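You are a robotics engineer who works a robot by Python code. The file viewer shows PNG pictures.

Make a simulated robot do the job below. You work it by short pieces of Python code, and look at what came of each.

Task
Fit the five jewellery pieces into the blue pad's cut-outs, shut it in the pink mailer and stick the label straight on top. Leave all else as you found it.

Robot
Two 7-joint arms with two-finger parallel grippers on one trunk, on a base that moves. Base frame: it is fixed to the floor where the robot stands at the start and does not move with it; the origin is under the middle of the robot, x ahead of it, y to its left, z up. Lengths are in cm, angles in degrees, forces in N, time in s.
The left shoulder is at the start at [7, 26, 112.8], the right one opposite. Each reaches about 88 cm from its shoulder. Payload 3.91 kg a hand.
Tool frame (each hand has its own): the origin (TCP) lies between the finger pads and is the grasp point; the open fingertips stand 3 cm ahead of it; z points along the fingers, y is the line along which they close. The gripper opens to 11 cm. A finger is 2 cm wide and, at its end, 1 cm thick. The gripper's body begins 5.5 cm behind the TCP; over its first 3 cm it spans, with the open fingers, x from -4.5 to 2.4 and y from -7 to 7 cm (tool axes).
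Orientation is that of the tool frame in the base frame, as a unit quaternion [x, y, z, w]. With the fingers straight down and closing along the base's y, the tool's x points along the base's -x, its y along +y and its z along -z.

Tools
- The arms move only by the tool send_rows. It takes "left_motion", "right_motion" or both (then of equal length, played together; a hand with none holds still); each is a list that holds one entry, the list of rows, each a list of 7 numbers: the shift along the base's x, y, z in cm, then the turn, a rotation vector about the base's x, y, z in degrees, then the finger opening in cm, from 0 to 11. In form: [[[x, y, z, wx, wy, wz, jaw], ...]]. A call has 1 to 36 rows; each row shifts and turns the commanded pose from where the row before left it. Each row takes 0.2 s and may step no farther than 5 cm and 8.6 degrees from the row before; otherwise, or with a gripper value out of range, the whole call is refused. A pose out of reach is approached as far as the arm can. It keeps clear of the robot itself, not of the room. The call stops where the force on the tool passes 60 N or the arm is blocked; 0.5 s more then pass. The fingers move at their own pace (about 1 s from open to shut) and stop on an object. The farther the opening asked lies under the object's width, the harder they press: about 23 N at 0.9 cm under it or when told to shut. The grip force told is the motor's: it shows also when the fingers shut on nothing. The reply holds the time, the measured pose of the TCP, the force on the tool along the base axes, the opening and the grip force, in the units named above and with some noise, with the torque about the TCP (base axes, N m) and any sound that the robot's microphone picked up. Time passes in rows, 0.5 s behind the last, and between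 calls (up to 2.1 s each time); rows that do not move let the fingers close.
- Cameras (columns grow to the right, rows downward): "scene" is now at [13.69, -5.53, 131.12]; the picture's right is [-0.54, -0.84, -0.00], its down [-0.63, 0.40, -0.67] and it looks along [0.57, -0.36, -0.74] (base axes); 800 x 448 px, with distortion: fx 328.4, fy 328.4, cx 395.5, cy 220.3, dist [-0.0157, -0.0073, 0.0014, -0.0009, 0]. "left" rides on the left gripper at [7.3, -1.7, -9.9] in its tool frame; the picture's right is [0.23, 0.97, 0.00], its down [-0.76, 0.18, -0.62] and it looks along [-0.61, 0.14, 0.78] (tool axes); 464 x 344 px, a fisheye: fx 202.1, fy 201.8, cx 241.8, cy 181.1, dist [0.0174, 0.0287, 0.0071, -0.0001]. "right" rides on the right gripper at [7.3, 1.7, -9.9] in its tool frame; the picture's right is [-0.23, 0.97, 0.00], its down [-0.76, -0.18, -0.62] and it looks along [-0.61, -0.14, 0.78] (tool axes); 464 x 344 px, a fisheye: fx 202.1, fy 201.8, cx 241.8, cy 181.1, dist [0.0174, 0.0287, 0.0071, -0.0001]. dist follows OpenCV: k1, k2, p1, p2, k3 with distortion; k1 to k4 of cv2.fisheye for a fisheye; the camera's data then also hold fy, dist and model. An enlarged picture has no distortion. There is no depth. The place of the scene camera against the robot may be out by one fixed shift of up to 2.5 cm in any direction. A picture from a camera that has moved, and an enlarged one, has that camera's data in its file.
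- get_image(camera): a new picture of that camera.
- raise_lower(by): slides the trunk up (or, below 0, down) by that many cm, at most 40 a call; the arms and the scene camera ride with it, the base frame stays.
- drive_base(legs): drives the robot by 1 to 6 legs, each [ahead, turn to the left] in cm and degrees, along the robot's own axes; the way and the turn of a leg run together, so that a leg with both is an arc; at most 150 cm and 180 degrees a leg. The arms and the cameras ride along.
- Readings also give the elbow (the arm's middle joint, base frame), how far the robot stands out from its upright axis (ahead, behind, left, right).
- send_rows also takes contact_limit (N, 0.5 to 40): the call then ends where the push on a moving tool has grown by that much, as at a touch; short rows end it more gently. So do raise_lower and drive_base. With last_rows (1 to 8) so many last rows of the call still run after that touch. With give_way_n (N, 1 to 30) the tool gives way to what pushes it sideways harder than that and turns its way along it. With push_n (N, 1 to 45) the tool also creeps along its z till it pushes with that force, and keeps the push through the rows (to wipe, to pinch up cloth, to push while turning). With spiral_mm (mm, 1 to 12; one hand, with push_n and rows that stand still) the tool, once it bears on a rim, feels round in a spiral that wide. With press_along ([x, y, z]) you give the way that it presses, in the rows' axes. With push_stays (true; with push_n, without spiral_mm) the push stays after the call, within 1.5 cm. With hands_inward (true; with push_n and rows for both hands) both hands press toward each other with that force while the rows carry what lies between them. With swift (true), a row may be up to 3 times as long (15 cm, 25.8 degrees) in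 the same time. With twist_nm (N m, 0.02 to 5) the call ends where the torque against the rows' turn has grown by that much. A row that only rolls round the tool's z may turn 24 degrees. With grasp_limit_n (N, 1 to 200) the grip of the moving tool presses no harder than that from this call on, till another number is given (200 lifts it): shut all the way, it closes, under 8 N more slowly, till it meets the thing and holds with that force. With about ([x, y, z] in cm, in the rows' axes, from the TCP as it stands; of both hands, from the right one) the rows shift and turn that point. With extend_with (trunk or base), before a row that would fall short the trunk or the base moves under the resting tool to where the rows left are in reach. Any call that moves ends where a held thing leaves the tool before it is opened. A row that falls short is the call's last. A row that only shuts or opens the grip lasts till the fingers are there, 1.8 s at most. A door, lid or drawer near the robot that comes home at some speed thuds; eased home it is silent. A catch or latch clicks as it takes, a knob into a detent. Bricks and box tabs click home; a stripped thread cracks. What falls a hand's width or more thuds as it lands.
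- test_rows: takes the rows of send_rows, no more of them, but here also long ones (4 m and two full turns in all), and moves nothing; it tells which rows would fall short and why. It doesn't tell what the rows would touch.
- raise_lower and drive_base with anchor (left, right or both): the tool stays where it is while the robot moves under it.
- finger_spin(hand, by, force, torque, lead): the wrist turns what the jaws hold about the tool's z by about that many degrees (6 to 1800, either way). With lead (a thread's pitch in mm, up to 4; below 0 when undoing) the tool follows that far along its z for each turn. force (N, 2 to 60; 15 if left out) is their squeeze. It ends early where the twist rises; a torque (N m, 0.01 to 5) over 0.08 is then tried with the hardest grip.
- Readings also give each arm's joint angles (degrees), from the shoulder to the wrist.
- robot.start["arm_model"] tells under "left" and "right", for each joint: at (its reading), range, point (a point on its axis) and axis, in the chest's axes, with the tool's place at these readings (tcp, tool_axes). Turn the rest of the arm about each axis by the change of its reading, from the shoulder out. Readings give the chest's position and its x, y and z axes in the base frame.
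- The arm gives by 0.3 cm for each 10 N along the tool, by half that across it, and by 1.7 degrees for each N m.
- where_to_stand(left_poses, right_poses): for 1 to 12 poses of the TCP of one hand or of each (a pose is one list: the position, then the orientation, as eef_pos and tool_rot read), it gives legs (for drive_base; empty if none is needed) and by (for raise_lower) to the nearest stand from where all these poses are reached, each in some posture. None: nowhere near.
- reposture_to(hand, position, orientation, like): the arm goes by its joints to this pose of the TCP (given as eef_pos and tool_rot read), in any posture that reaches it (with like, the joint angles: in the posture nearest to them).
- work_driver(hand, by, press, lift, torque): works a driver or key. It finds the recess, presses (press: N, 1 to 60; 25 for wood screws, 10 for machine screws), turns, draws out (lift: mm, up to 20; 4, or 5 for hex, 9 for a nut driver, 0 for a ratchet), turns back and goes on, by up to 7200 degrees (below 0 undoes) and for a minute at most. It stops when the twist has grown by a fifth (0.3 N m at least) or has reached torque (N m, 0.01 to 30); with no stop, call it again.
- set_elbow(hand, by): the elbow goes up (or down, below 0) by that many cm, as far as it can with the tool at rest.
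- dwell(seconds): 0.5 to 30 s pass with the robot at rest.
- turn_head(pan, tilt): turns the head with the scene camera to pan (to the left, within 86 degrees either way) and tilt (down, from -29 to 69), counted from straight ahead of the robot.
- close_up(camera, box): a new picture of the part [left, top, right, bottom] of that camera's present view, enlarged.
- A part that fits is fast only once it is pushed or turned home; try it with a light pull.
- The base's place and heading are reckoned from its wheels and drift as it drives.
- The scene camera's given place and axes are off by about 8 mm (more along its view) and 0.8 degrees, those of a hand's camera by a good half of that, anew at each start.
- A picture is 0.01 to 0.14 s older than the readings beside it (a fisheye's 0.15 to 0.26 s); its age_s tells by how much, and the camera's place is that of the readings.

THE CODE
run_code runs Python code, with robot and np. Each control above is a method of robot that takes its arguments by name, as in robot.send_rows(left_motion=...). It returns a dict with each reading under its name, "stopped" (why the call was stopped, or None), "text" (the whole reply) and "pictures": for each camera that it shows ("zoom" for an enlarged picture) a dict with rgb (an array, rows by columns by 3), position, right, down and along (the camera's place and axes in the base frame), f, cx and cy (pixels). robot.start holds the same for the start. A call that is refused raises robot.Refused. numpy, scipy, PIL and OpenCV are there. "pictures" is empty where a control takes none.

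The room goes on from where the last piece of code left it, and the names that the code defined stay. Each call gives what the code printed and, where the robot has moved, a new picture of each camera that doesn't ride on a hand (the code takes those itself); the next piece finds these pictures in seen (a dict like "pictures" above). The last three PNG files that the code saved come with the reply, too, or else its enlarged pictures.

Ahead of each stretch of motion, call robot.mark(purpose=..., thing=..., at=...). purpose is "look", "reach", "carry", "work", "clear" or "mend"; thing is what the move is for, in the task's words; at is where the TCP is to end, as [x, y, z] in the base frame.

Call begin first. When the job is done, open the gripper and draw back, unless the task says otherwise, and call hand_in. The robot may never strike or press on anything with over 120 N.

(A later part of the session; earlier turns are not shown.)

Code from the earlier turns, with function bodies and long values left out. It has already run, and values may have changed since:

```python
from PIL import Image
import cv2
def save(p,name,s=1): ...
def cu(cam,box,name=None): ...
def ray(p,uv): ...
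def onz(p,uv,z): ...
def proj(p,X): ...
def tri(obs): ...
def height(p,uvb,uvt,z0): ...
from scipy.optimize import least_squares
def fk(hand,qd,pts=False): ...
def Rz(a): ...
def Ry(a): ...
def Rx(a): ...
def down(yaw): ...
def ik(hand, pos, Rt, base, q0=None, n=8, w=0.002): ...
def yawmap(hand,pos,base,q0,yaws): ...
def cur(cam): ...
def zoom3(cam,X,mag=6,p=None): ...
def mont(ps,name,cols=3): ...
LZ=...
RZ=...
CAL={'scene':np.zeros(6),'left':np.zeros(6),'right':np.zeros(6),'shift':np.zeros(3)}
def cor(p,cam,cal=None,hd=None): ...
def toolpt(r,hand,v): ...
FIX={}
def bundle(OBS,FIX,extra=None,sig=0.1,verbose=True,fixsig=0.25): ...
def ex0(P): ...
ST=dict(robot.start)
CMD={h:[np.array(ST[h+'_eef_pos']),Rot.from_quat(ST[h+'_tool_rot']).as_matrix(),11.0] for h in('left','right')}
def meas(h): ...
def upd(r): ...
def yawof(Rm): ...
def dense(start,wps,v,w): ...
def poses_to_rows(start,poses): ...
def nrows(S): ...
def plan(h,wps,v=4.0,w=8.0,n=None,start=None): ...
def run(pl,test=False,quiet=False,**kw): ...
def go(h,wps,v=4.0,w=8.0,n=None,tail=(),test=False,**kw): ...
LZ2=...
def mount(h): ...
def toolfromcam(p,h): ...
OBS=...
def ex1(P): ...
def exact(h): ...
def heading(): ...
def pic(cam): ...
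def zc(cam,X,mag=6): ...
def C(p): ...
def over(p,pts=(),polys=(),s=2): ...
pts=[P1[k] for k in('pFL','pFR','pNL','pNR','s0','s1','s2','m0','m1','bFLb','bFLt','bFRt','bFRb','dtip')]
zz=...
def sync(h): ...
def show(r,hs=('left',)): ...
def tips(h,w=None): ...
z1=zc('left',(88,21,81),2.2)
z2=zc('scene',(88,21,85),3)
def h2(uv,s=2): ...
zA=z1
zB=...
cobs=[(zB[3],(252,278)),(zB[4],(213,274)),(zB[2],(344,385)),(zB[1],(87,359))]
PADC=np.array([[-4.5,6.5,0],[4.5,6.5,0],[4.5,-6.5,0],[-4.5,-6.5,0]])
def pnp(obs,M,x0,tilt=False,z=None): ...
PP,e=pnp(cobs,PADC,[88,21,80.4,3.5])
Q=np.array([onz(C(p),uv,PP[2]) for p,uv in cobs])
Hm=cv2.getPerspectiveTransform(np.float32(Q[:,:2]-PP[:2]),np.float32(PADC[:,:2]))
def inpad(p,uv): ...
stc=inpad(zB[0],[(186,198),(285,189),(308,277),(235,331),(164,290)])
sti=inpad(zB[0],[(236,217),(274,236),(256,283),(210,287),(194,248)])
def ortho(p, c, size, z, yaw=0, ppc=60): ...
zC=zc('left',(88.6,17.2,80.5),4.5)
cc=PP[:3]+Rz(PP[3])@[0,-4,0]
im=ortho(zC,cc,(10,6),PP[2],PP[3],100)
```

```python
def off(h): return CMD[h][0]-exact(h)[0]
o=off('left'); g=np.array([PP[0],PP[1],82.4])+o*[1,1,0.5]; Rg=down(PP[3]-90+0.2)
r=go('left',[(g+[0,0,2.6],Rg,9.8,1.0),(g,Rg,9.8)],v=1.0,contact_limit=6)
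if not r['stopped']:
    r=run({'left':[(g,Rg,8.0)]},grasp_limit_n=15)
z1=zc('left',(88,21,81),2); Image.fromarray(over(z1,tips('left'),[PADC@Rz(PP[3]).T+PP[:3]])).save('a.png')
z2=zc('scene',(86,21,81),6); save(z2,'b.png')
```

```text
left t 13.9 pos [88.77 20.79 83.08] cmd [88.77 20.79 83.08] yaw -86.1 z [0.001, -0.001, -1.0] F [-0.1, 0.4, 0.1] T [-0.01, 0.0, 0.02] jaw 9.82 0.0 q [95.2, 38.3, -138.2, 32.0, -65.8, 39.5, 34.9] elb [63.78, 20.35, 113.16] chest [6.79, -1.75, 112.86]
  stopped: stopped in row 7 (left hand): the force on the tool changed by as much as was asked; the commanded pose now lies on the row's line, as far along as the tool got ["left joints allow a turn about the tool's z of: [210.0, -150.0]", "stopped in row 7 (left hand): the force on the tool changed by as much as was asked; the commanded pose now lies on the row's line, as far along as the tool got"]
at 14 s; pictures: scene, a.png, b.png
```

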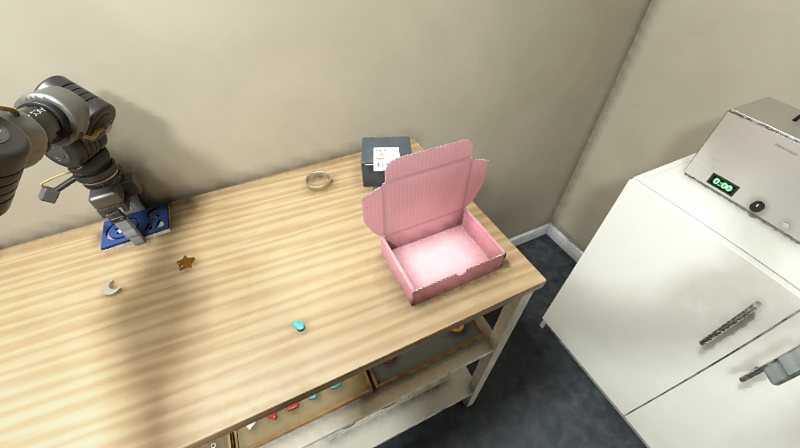

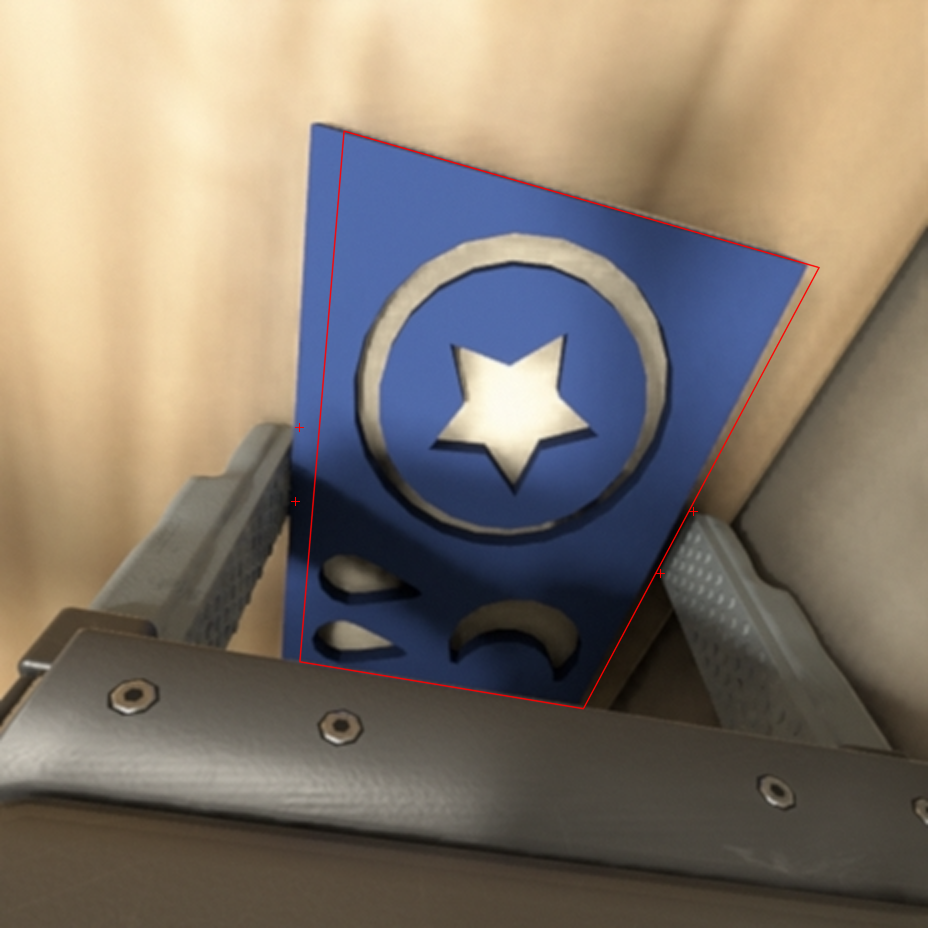

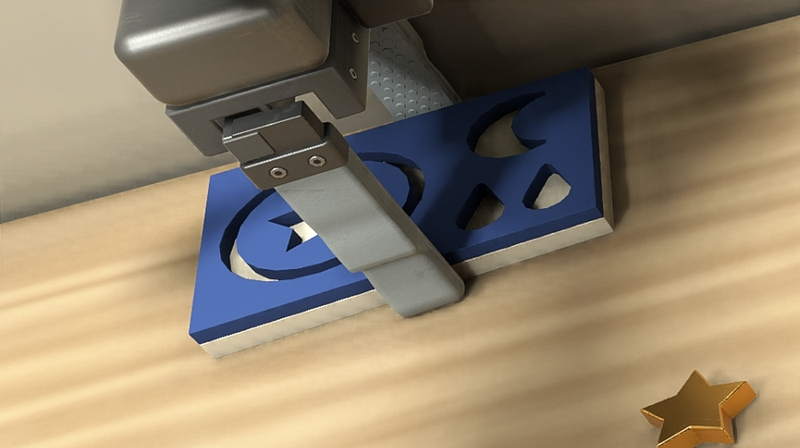

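```python
zD=[zc('left',X,m) for X,m in [((88.5,23.5,80.8),6),((83.8,27.3,80.8),7),((92.6,27.8,80.8),7),((84,20.5,80.5),7),((93.6,21,80.5),7),((88.6,16,80.8),4)]]
mont(zD,'a.png'); print(zD[0]['position'],zB[0]['position'],ST['left_eef_pos'])
STAR=np.array([[1.93*np.cos(a_),2.55+1.93*np.sin(a_),0] for a_ in np.radians([144,72,0,-72,-144])])
ob=[(z1,h2(u)) for u in [(312,127),(807,266),(450,343),(567,334),(597,435),(514,494),(430,448)]]
print(pnp(ob,np.r_[PADC[:2],STAR],[88,21,80.4,3.5],True),pnp(ob,np.r_[PADC[:2],STAR],[88,21,80.4,3.5]))
```

```text
a.png tile 500 500
[86.57 27.97 92.97] [85.39 28.43 96.62] [88.81, 20.92, 82.93]
(array([88.42, 20.9 , 80.87,  3.72,  0.07, -0.37]), array([0.01, 0.01, 0.02, 0.02, 0.01, 0.03, 0.02])) (array([88.42, 20.9 , 80.88,  3.65]), array([0.02, 0.02, 0.02, 0.02, 0.01, 0.03, 0.01]))
at 14 s; pictures: a.png
```

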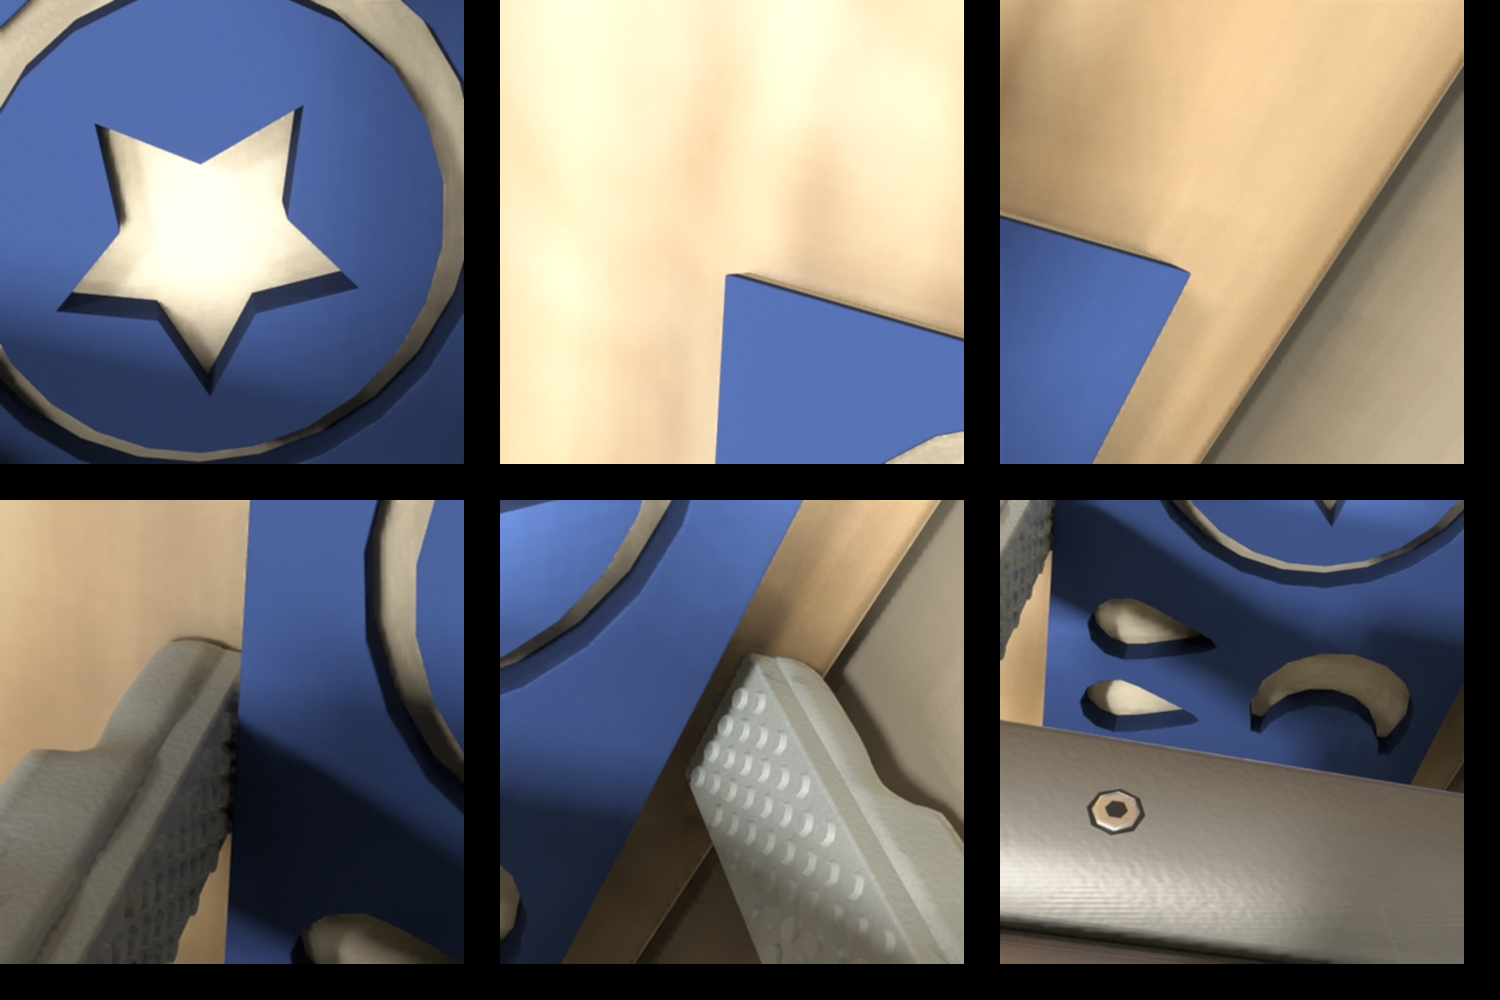

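```python
g=np.array([88.35,20.85,83.2]); Rg=down(-86.3)
r=run({'left':[(g,Rg,9.4),(g,Rg,7.5),(g,Rg,7.5)]},grasp_limit_n=15)
zD=[zc('left',X,m) for X,m in [((88.5,23.5,81.3),6),((84.0,27.3,81.3),7),((92.3,27.8,81.3),7),((84,20.5,81),7),((92.7,21,81),7),((88.6,16,81.3),4)]]
mont(zD,'a.png'); z2=zc('scene',(86,21,81),7); save(z2,'b.png',2)
```

```text
left t 15.0 pos [88.5  20.97 83.13] cmd [88.35 20.85 83.2 ] yaw -86.2 z [0.002, -0.002, -1.0] F [-0.2, 0.7, -0.1] T [-0.04, 0.02, 0.0] jaw 8.76 13.0 q [96.0, 39.8, -136.3, 34.6, -66.7, 36.9, 34.8] elb [63.71, 21.44, 113.81] chest [6.8, -1.74, 112.87]
  stopped: None ["left joints allow a turn about the tool's z of: [210.0, -150.0]"]
a.png tile 500 500
at 15 s; pictures: scene, a.png, b.png
```

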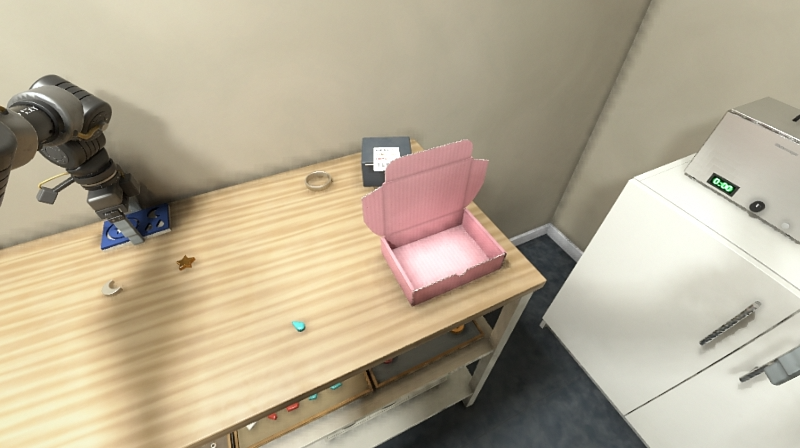

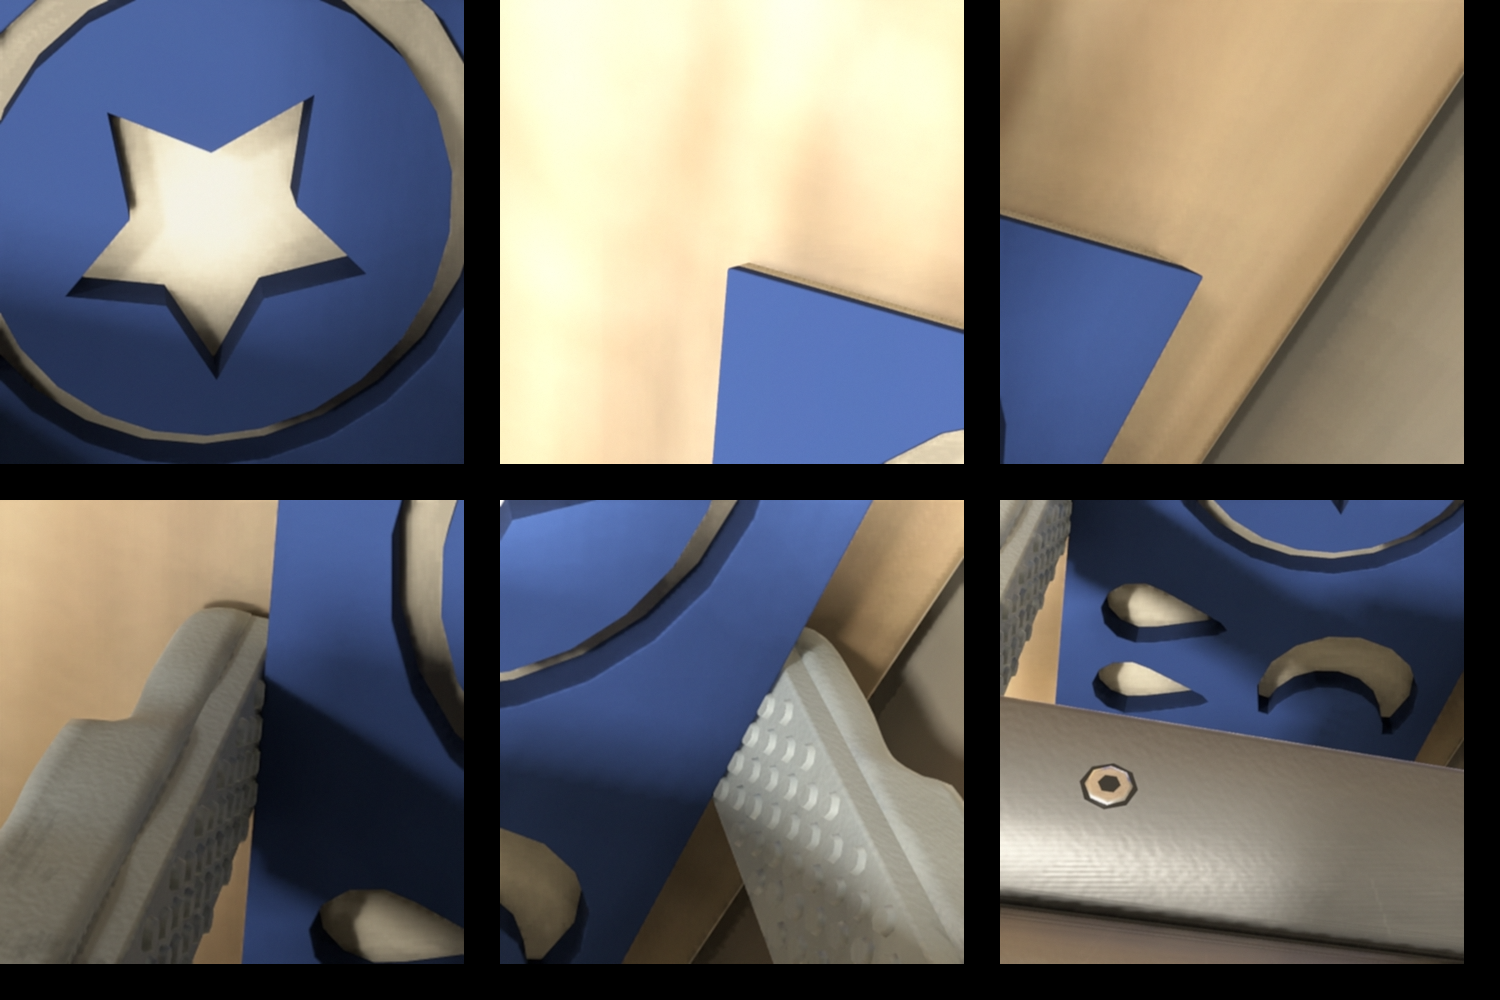

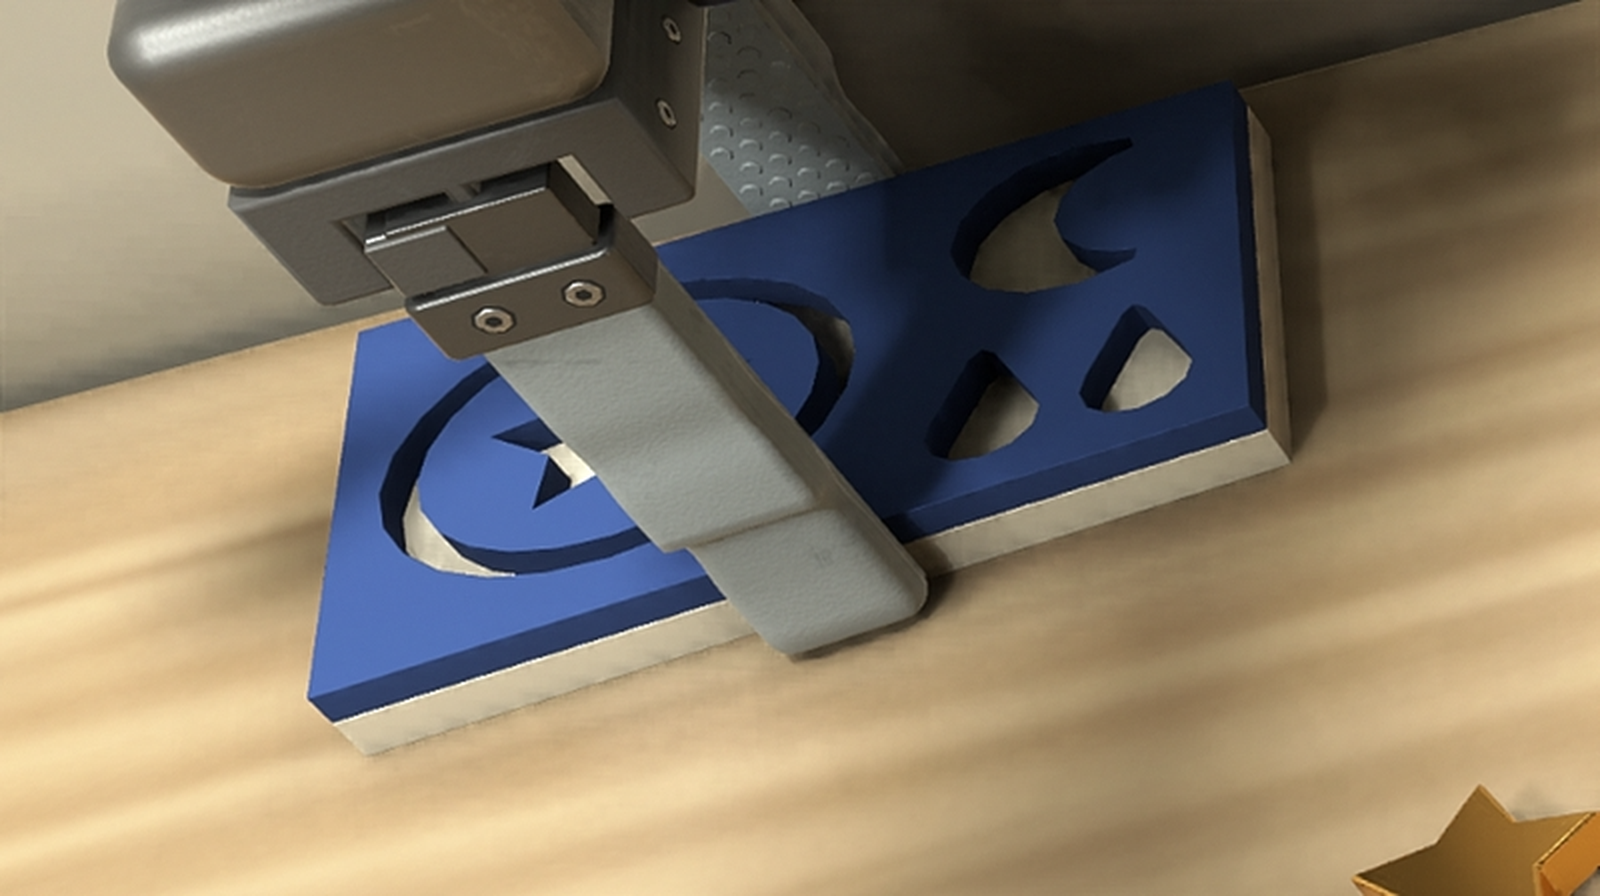

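```python
PADC=np.array([[-4.4,6.4,0],[4.4,6.4,0],[4.4,-6.4,0],[-4.4,-6.4,0]])
STAR=np.array([[1.895*np.cos(a_),2.5+1.895*np.sin(a_),0] for a_ in np.radians([144,72,0,-72,-144])])
obD=[(zD[1],(228,268)),(zD[2],(202,277))]+[(zD[0],u) for u in [(107,112),(314,95),(366,274),(217,379),(65,297)]]
print(pnp(obD,np.r_[PADC[:2],STAR],[88,21,80.4,3.5],True),pnp(obD,np.r_[PADC[:2],STAR],[88,21,80.4,3.5]))
obS=[(z2,h2(u)) for u in [(307,697),(358,332),(1229,81),(1248,404),(368,757),(1291,462)]]
print(pnp(obS,np.r_[PADC,PADC[[0,3]]-[0,0,1.4]],[88,21,80.4,3.5]),pnp(obS,np.r_[PADC,PADC[[0,3]]-[0,0,1.4]],[88,21,80.4,3.5],z=81.35))
print(height(C(z2),h2((1291,462)),h2((1248,404)),79.95),height(C(z2),h2((1291,462)),h2((1267,429)),79.95))
print(pnp(cobs,PADC,[88,21,80.4,3.5]))
print([p['age_s'] for p in zD])
```

```text
(array([88.53, 21.06, 81.24,  3.51, -0.99, -0.25]), array([0.01, 0.02, 0.02, 0.02, 0.02, 0.01, 0.02])) (array([88.53, 21.06, 81.18,  3.54]), array([0.01, 0.03, 0.03, 0.02, 0.03, 0.01, 0.03]))
(array([88.49, 21.51, 80.7 ,  3.49]), array([0.01, 0.  , 0.02, 0.  , 0.01, 0.02])) (array([87.66, 21.12, 81.35,  3.36]), array([0.09, 0.07, 0.11, 0.06, 0.09, 0.08]))
(array([83.72, 14.55, 79.95]), np.float64(1.3620338246228272)) (array([83.72, 14.55, 79.95]), np.float64(0.7756188627670326))
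(array([88.78, 21.09, 80.75,  3.59]), array([0.01, 0.01, 0.01, 0.01]))
[0.186, 0.186, 0.186, 0.186, 0.186, 0.186]
at 15 s; pictures: none, as the robot has not moved
```

```python
Wp=np.array([64,-2.0])
robot.mark(purpose='carry',thing='blue pad',at=[64,-2,83.15])
wps=[((87.5,20.4,87.2),None,None,3),((64.3,-1.7,87.2),down(-90),None,3),((64,-2,83.9),down(-90),None)]
if 'every' in go('left',wps,test=True):
    r=go('left',wps)
    if not r['stopped']:
        r=go('left',[((64,-2,82.8),None,None)],v=0.25,contact_limit=3)
z2=zc('scene',(64,-2,81),5); save(z2,'b.png',2)
```

```text
12 rows: every row is in reach
left t 17.9 pos [64.08 -1.75 83.83] cmd [64.  -2.  83.9] yaw -90.0 z [0.002, 0.004, -1.0] F [-0.4, 0.1, -0.7] T [0.01, 0.04, -0.03] jaw 8.76 13.4 q [102.6, 38.9, -116.0, 108.9, -70.1, 3.4, 98.6] elb [63.33, 20.49, 118.23] chest [6.78, -1.76, 112.91]
  stopped: None ["left joints allow a turn about the tool's z of: [270.0, -70.0]"]
left t 19.7 pos [63.98 -1.85 83.12] cmd [63.98 -1.85 83.12] yaw -90.1 z [0.001, 0.002, -1.0] F [0.3, -0.3, -0.4] T [-0.02, 0.03, 0.03] jaw 8.76 13.0 q [101.6, 38.8, -116.0, 108.6, -69.6, 2.7, 98.4] elb [63.21, 20.05, 117.76] chest [6.8, -1.75, 112.91]
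  stopped: stopped in row 6 (left hand): the force on the tool changed by as much as was asked; the commanded pose now lies on the row's line, as far along as the tool got ["left joints allow a turn about the tool's z of: [270.0, -70.0]", "stopped in row 6 (left hand): the force on the tool changed by as much as was asked; the commanded pose now lies on the row's line, as far along as the tool got"]
at 20 s; pictures: scene, b.png
```

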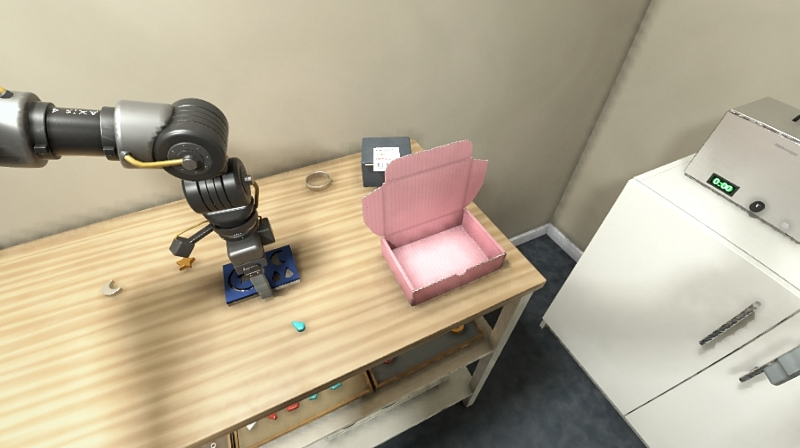

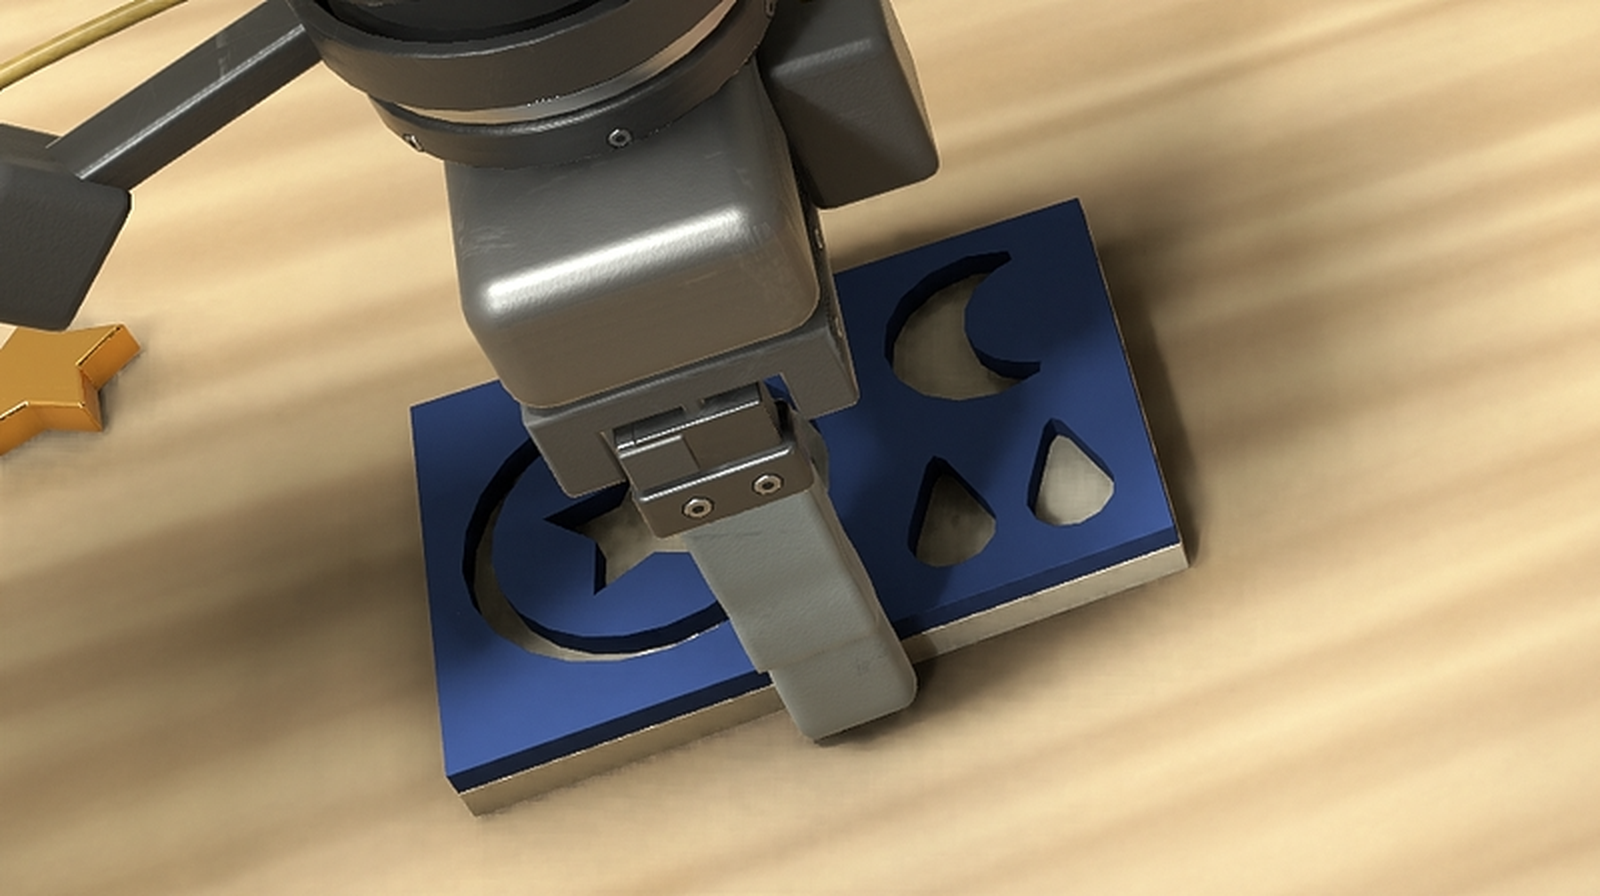

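```python
zW=z2; tW=exact('left')
zDW=[zc('left',X,m) for X,m in [((64,0.7,81.3),6),((59.6,4.6,81.3),7),((68.4,4.6,81.3),7)]]
sc=onz(C(zz[3]),[(297,262),(207,311),(121,259),(160,174),(272,174)],80.75).mean(0);print(sc)
def show(r,hs=('left',)):
    for h in hs:
        p,Rm=exact(h)
        print(h,'t',ST['time'],'pos',p,'cmd',CMD[h][0],'yaw %.1f'%yawof(Rm),'z',Rm[:,2].round(3).tolist(),'F',ST[h+'_wrist_force'],'T',ST[h+'_torque'],'jaw',ST[h+'_gripper_width'],ST[h+'_finger_force'],'q',[round(x) for x in ST[h+'_joint angles']])
    known=('time','left_','right_','trunk','robot x','stands','chest','head pan','left joints','right joints')
    ex=[l for l in r['text'].split('\n') if not l.startswith(known)]
    if ex: print('  >>',ex)
def hold(h,jaws,**kw): return run({h:[(CMD[h][0],CMD[h][1],j) for j in jaws]},**kw)
def release_go(h,j,wps,v=4.0,w=8.0,settle=2,**kw):
    s=[CMD[h][0],CMD[h][1],j]; ps=[tuple(s)]+plan(h,wps,v,w,start=s); ps+=[ps[-1]]*settle
    return run({h:ps},**kw)
robot.mark(purpose='clear',thing='blue pad',at=[64,-1.85,83.1])
hold('left',[9.8],quiet=True)
robot.mark(purpose='reach',thing='star jewellery piece',at=[float(sc[0]),float(sc[1]),83.4])
r=go('left',[((64,-1.85,87),None,9.8,1.8),((70,7,86.5),None,6,3),((sc[0],sc[1],85.0),down(-92.8),4.6)],v=3,tail=[4.6,4.6])
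zs=zc('left',sc,7); zs2=zc('scene',(66,2,81),4)
mont([zs]+zDW,'a.png',2); save(zs2,'b.png',2)
```

```text
[73.13 11.67 80.75]
left t 22.5 pos [73.32 11.75 84.98] cmd [73.13 11.67 85.  ] yaw -92.5 z [-0.004, 0.0, -1.0] F [0.0, -0.1, 0.3] T [0.01, 0.04, -0.02] jaw 4.56 0.0 q [109, 54, -124, 96, -70, 9, 68]
a.png tile 500 500
at 23 s; pictures: scene, a.png, b.png
```

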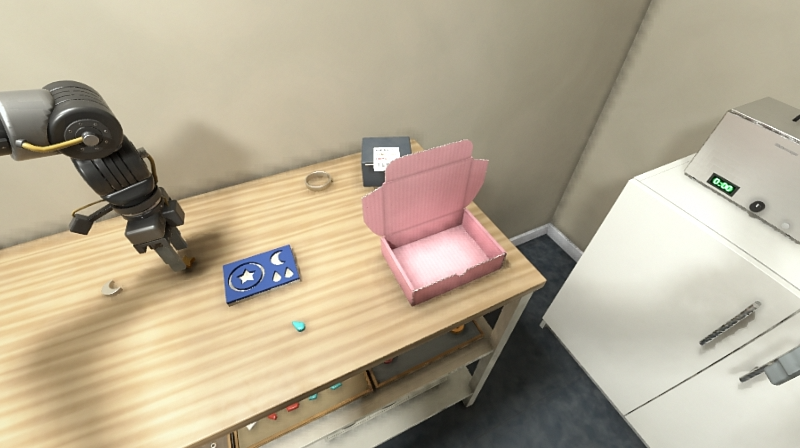

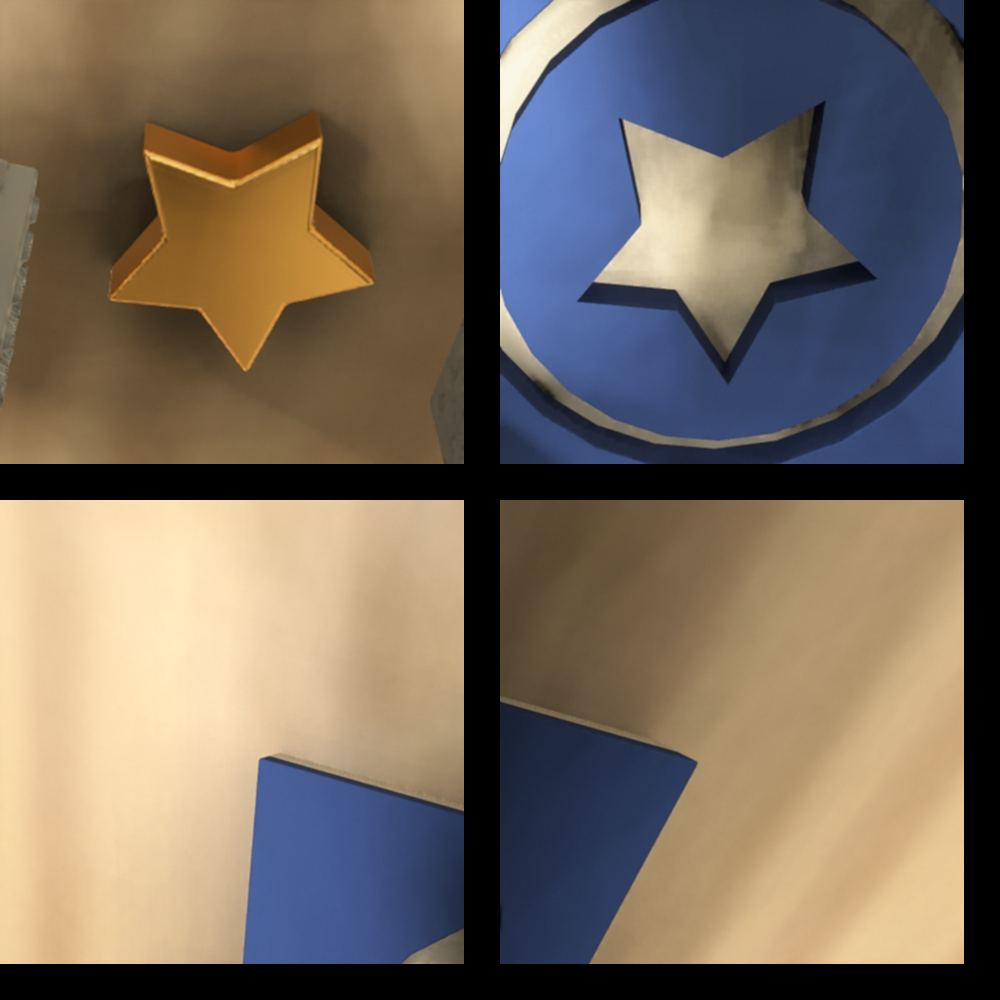

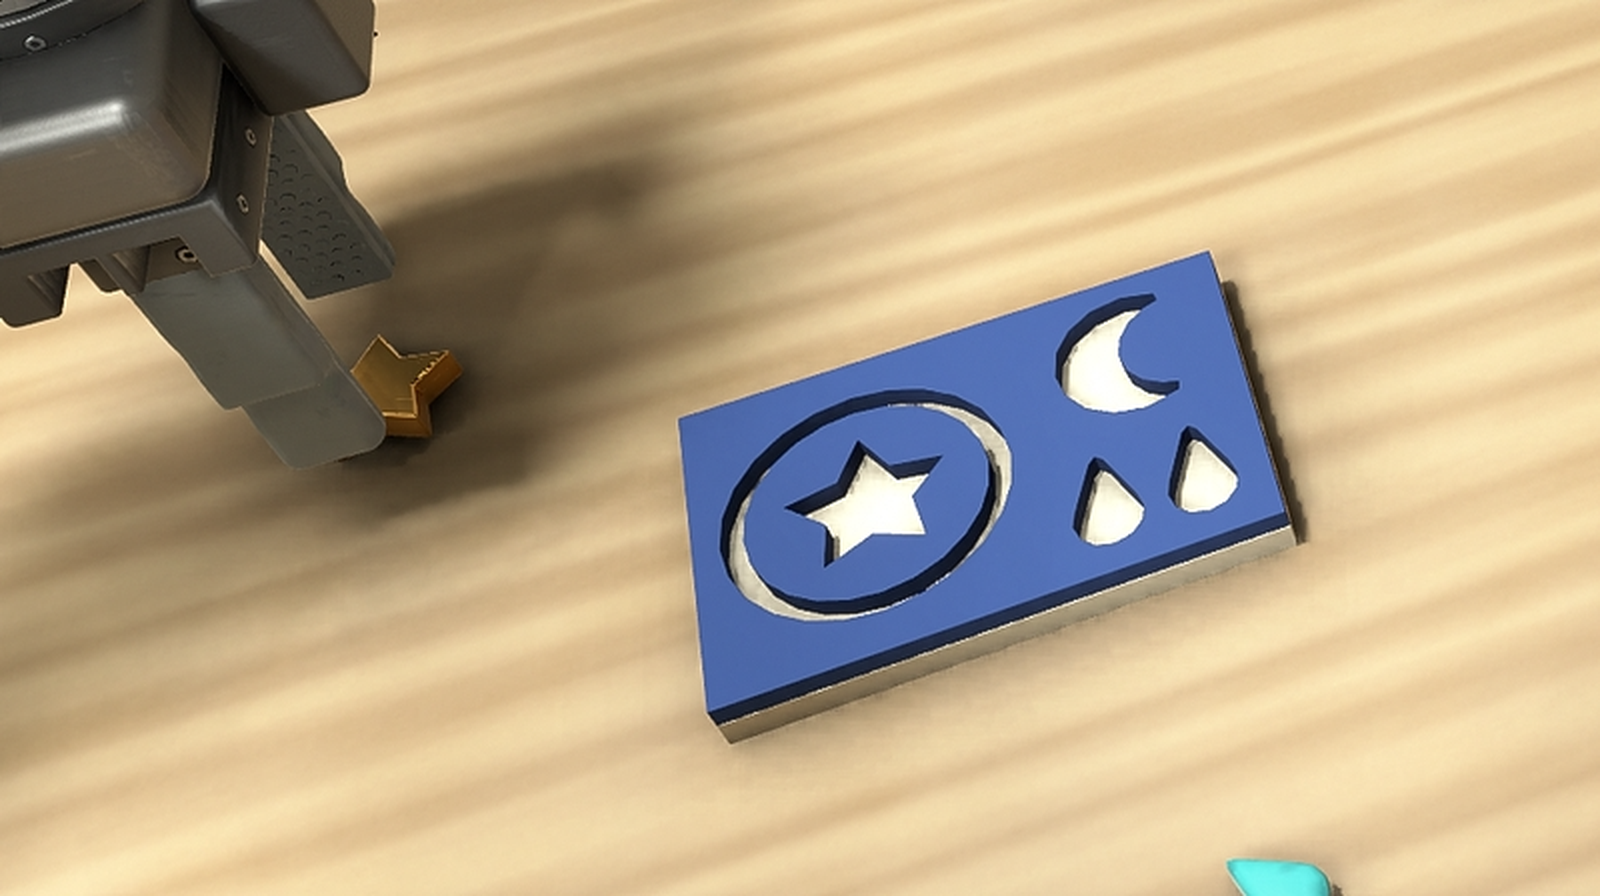

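```python
OBS=[o for o in OBS if not any(o[1] is p for p in LZ2) and o[3] not in('pNL','pFL','m0','m1')]
for h,p in(('left',LZ[0]),('right',RZ[0])):
    t,Rt=toolfromcam(p,h)
    for sx in(1,-1):
        for sy in(1,-1): FIX[f'{h}{sx}{sy}']=t+Rt@np.array([sx*1.0,sy*5.56,3])
O2=[('left',zDW[1],(259,259),'WNL'),('left',zDW[2],(198,263),'WFL')]+[('left',zDW[0],u,f'Ws{i}') for i,u in enumerate([(118,118),(326,100),(377,280),(229,385),(76,302)])]
O2+=[('scene',zs2,h2(u),n) for u,n in [((707,712),'WNL'),((678,418),'WFL'),((1210,251),'WFR'),((1284,511),'WNR'),((732,744),'WNLb'),((1297,544),'WNRb'),((825,569),'Ws0'),((785,508),'Ws1'),((860,440),'Ws2'),((944,455),'Ws3'),((927,533),'Ws4'),((379,334),'S2'),((447,349),'S3'),((417,418),'S4')]]
O2+=[('left',zs,u,n) for u,n in [((375,284),'S2'),((247,373),'S3'),((108,301),'S4')]]
O2+=[('left',p,u,n) for (p,u),n in zip(obD[:2],('GNL','GFL'))]+[('scene',p,u,n) for (p,u),n in zip(obS[:2],('GNL','GFL'))]
def ex2(P):
    e=ex0(P)+[(P['tFL'][2]-79.97)/.1]
    e+=[(P[k][2]-81.35)/.04 for k in P if k[0] in 'WG' and k[-1]!='b']+[(P[k][2]-79.97)/.04 for k in('WNLb','WNRb')]+[(P[k][2]-80.85)/.05 for k in('S2','S3','S4')]
    e+=[(np.linalg.norm(P[a_]-P[b_])-8.8)/.03 for a_,b_ in(('WNL','WFL'),('GNL','GFL'),('WNR','WFR'))]
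    e+=list((P['WNL']-P['WNLb'])[:2]/.03)+list((P['WNR']-P['WNRb'])[:2]/.03)
    return e
res={}
for mode in('robot','world'):
    O2m=[(c_,dict(p,hd=p['hd'] if mode=='robot' else 0),u,n) for c_,p,u,n in O2]
    print(mode); res[mode]=bundle(OBS+O2m,FIX,ex2,verbose=False)
    import io,contextlib
    s_=io.StringIO()
    with contextlib.redirect_stdout(s_): bundle(OBS+O2m,FIX,ex2)
    print('\n'.join(l for l in s_.getvalue().split('\n') if l[:1] in 'c{[WSt'))
```

```text
robot
cost 30.788716716367208
{'scene': array([-0.38, -0.51,  0.07,  0.08,  0.02,  0.04]), 'left': array([-0.32, -0.6 ,  0.08, -0.56,  0.01, -0.74]), 'right': array([-0.35,  0.4 ,  0.04, -0.01, -0.22,  0.3 ]), 'shift': array([-0.22, -0.84, -0.13])}
S2 [74.97 11.49 80.84] [0.05 0.06 0.05]
S3 [73.68  9.9  80.85] [0.05 0.06 0.05]
S4 [71.74 10.64 80.84] [0.04 0.06 0.05]
WFL [68.39  4.69 81.35] [0.05 0.05 0.04]
WFR [68.19 -8.07 81.35] [0.1  0.13 0.04]
WNL [59.59  4.78 81.35] [0.04 0.05 0.04]
WNLb [59.59  4.78 79.97] [0.05 0.05 0.04]
WNR [59.39 -7.91 81.35] [0.1  0.09 0.04]
WNRb [59.39 -7.91 79.97] [0.1  0.09 0.04]
Ws0 [62.41  1.98 81.35] [0.04 0.05 0.04]
Ws1 [64.57  2.66 81.35] [0.05 0.05 0.04]
Ws2 [65.87  0.8  81.35] [0.05 0.05 0.04]
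Ws3 [64.54 -0.99 81.35] [0.05 0.05 0.04]
Ws4 [62.38 -0.28 81.35] [0.04 0.05 0.04]
tBL [94.88 49.74 79.92] [0.36 0.2  0.11]
tFL [40.07 49.44 79.91] [0.12 0.17 0.07]
tFR [ 40.59 -50.09  79.82] [0.1  0.07 0.1 ]
[('l', 'left1-1', 1.2), ('s', 'left11', 1.9), ('s', 'left1-1', 1.2), ('s', 'tFL', 1.3), ('s', 'tFR', 1.7), ('r', 'bFLt', 1.4), ('s', 'bFLt', 1.5), ('l', 'bFLt', 1.9), ('r', 'pNR', 1.9), ('r', 'pFR', 1.3), ('s', 'pFR', 1.4)]

world
cost 25.150883278563377
{'scene': array([-0.48, -0.75, -0.13,  0.15, -0.02, -0.13]), 'left': array([-0.04, -0.43, -0.02, -0.55,  0.1 , -0.7 ]), 'right': array([-0.39,  0.45, -0.1 , -0.02, -0.22,  0.31]), 'shift': array([-0.26, -0.94, -0.19])}
S2 [75.03 11.49 80.84] [0.05 0.05 0.05]
S3 [73.74  9.91 80.85] [0.05 0.06 0.05]
S4 [71.8  10.63 80.84] [0.04 0.06 0.05]
WFL [68.43  4.68 81.35] [0.05 0.05 0.04]
WFR [68.37 -8.11 81.35] [0.1  0.13 0.04]
WNL [59.63  4.74 81.35] [0.04 0.05 0.04]
WNLb [59.64  4.74 79.97] [0.05 0.05 0.04]
WNR [59.58 -8.   81.35] [0.1  0.09 0.04]
WNRb [59.58 -8.01 79.97] [0.1  0.09 0.04]
Ws0 [62.45  1.95 81.35] [0.04 0.05 0.04]
Ws1 [64.62  2.64 81.35] [0.05 0.05 0.04]
Ws2 [65.93  0.79 81.35] [0.05 0.05 0.04]
Ws3 [64.6  -1.   81.35] [0.05 0.05 0.04]
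Ws4 [62.44 -0.3  81.35] [0.04 0.05 0.04]
tBL [94.45 50.06 79.86] [0.37 0.22 0.11]
tFL [39.75 49.56 79.86] [0.14 0.19 0.07]
tFR [ 40.64 -50.09  79.77] [0.1  0.07 0.1 ]
[('s', 'tFR', 1.6), ('s', 'bFLt', 1.9), ('l', 'bFLt', 1.7), ('r', 'pNR', 1.9)]
at 23 s; pictures: none, as the robot has not moved
```

```python
CAL.update(res['world'][0]); PW=res['world'][1]
def heading(): return 0.0   # the scene shift fits best in fixed axes
for p in [zs2,zW,z2]: p['hd']=0
Q=onz(C(zs),[(143,151),(322,142),(375,284),(247,373),(108,301)],80.85); c_=Q.mean(0); d_=Q-c_
print(c_,np.linalg.norm(d_,axis=1),np.degrees(np.arctan2(d_[:,1],d_[:,0]))-[144,72,0,-72,-144])
print(height(C(zs),(146,122),(143,151),79.97),height(C(zs),(318,111),(322,142),79.97),height(C(zs2),h2((462,372)),h2((447,349)),79.97))
obW=[(zs2,h2(u)) for u in[(707,712),(678,418),(1210,251),(1284,511)]]
PP,e=pnp(obW,PADC,[64,-2,81.3,0],z=81.35);print(PP,e)
print(pnp([(o[1],o[2]) for o in O2[:7]],np.r_[PADC[:2],STAR],[64,-2,81.3,0]))
zP=zc('scene',PP[:3],6)
im=ortho(zP,PP,(10,14),81.35,PP[3],100); Image.fromarray(np.clip(255*(im/255.)**.8,0,255).astype(np.uint8)).save('a.png')
```

```text
[73.28 11.59 80.85] [1.76 1.73 1.74 1.74 1.76] [-3.13 -3.96 -2.96 -2.76 -3.37]
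(array([71.93, 12.68, 79.97]), np.float64(0.8269913378595675)) (array([73.94, 13.2 , 79.97]), np.float64(0.8819829106736705)) (array([73.63,  9.9 , 79.97]), np.float64(0.9059823313841946))
[64.02 -1.68 81.35 -0.59] [0.04 0.02 0.04 0.05]
(array([63.98, -1.67, 81.39, -0.39]), array([0.02, 0.02, 0.03, 0.03, 0.02, 0.01, 0.02]))
at 23 s; pictures: a.png
```

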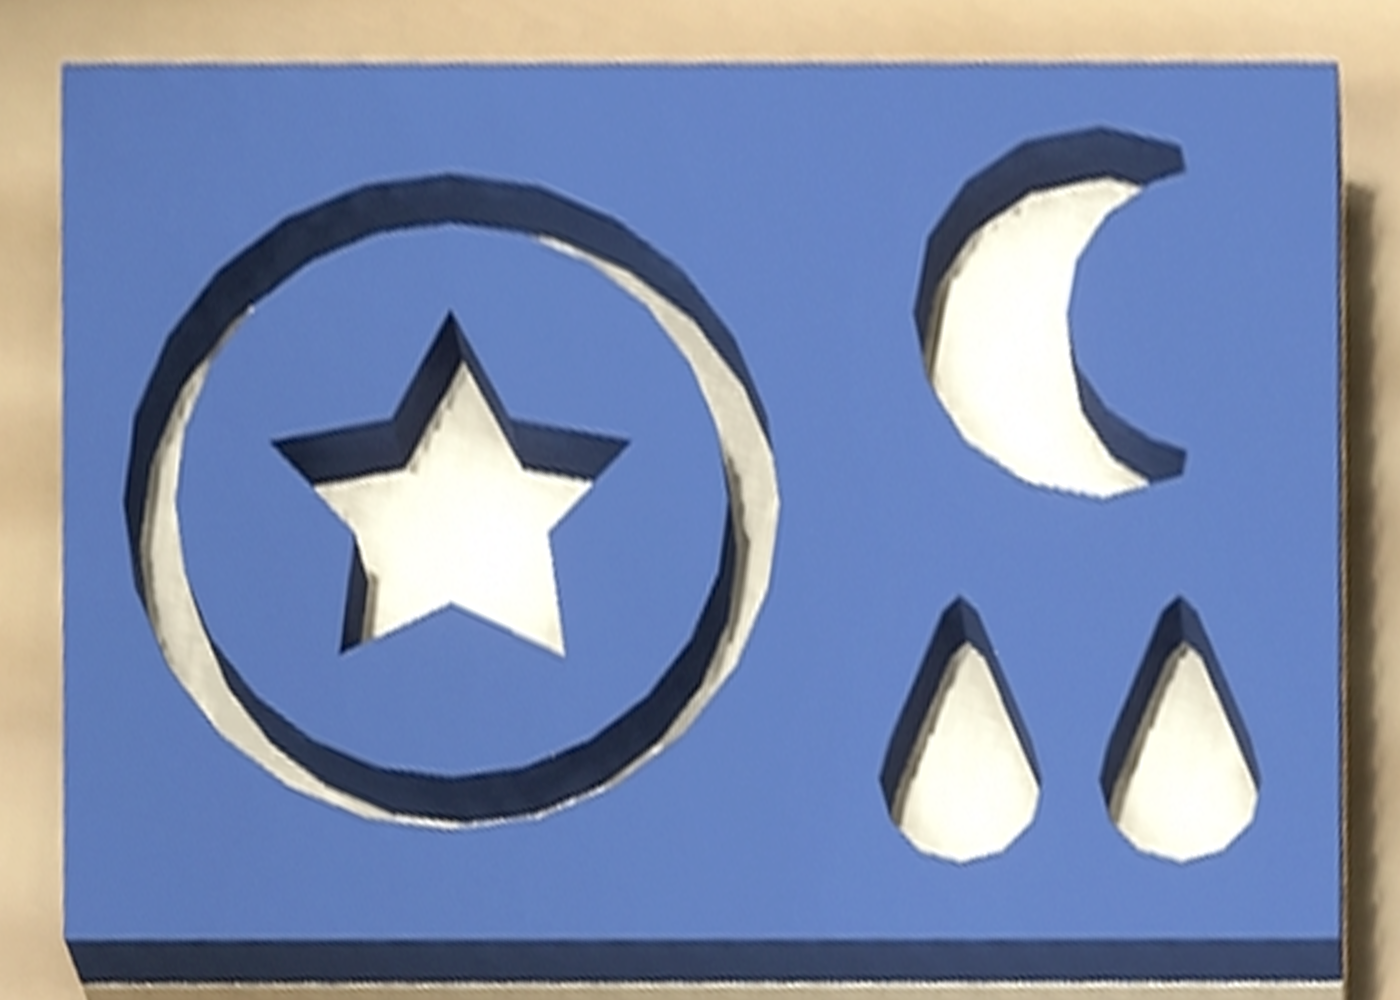

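```python
def circ(c,r,n=24,a0=0,a1=360): a_=np.radians(np.linspace(a0,a1,n+1)); return np.stack([c[0]+r*np.cos(a_),c[1]+r*np.sin(a_),0*a_],1)
def starpoly(R,r): a_=np.radians(np.arange(10)*36); rr=np.where(np.arange(10)%2,r,R); return np.stack([rr*np.cos(a_),rr*np.sin(a_),0*a_],1)
def px(l): return np.array([[(502-v)/99.6,(702-u)/99.7,0] for u,v in l])
CUT={'star':starpoly(1.9,1.02)+[0,2.5,0],'ro':circ((0,2.5),3.28),'ri':circ((0,2.5),2.77),
'moon':px([(1186,169),(1181,145),(1100,125),(1027,139),(965,183),(926,245),(913,313),(927,383),(966,445),(1030,486),(1103,501),(1184,473),(1186,451),(1150,440),(1106,412),(1079,365),(1069,313),(1078,260),(1105,213),(1148,184)]),
'd1':np.r_[circ((-2.8,-2.6),.82,6,90,270),[[-1.1,-2.73,0],[-.93,-2.6,0],[-1.1,-2.47,0]]]}
CUT['d2']=CUT['d1']+[0,-2.2,0]; CUT['edge']=PADC
def padpolys(PP): return [v@Rz(PP[3]).T+PP[:3] for v in CUT.values()]
def to(h,p,Rm,j=None,v=1.0,tail=(),**kw):
    sync(h); return go(h,[(p,Rm,j)],v=v,tail=tail,**kw)
g=np.array([73.45,11.58,83.37])
r=to('left',g,down(-93.2),4.0,tail=[2.0,2.0],grasp_limit_n=12)
zs=zc('left',(73.3,11.6,80.8),7); save(zs,'a.png',2); tG=exact('left')
```

```text
left t 24.8 pos [73.4  11.43 83.44] cmd [73.45 11.58 83.37] yaw -93.5 z [0.003, -0.001, -1.0] F [-0.1, 0.5, -0.1] T [-0.02, -0.02, 0.01] jaw 3.12 10.5 q [107, 54, -124, 96, -68, 8, 67]
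at 25 s; pictures: scene, a.png
```

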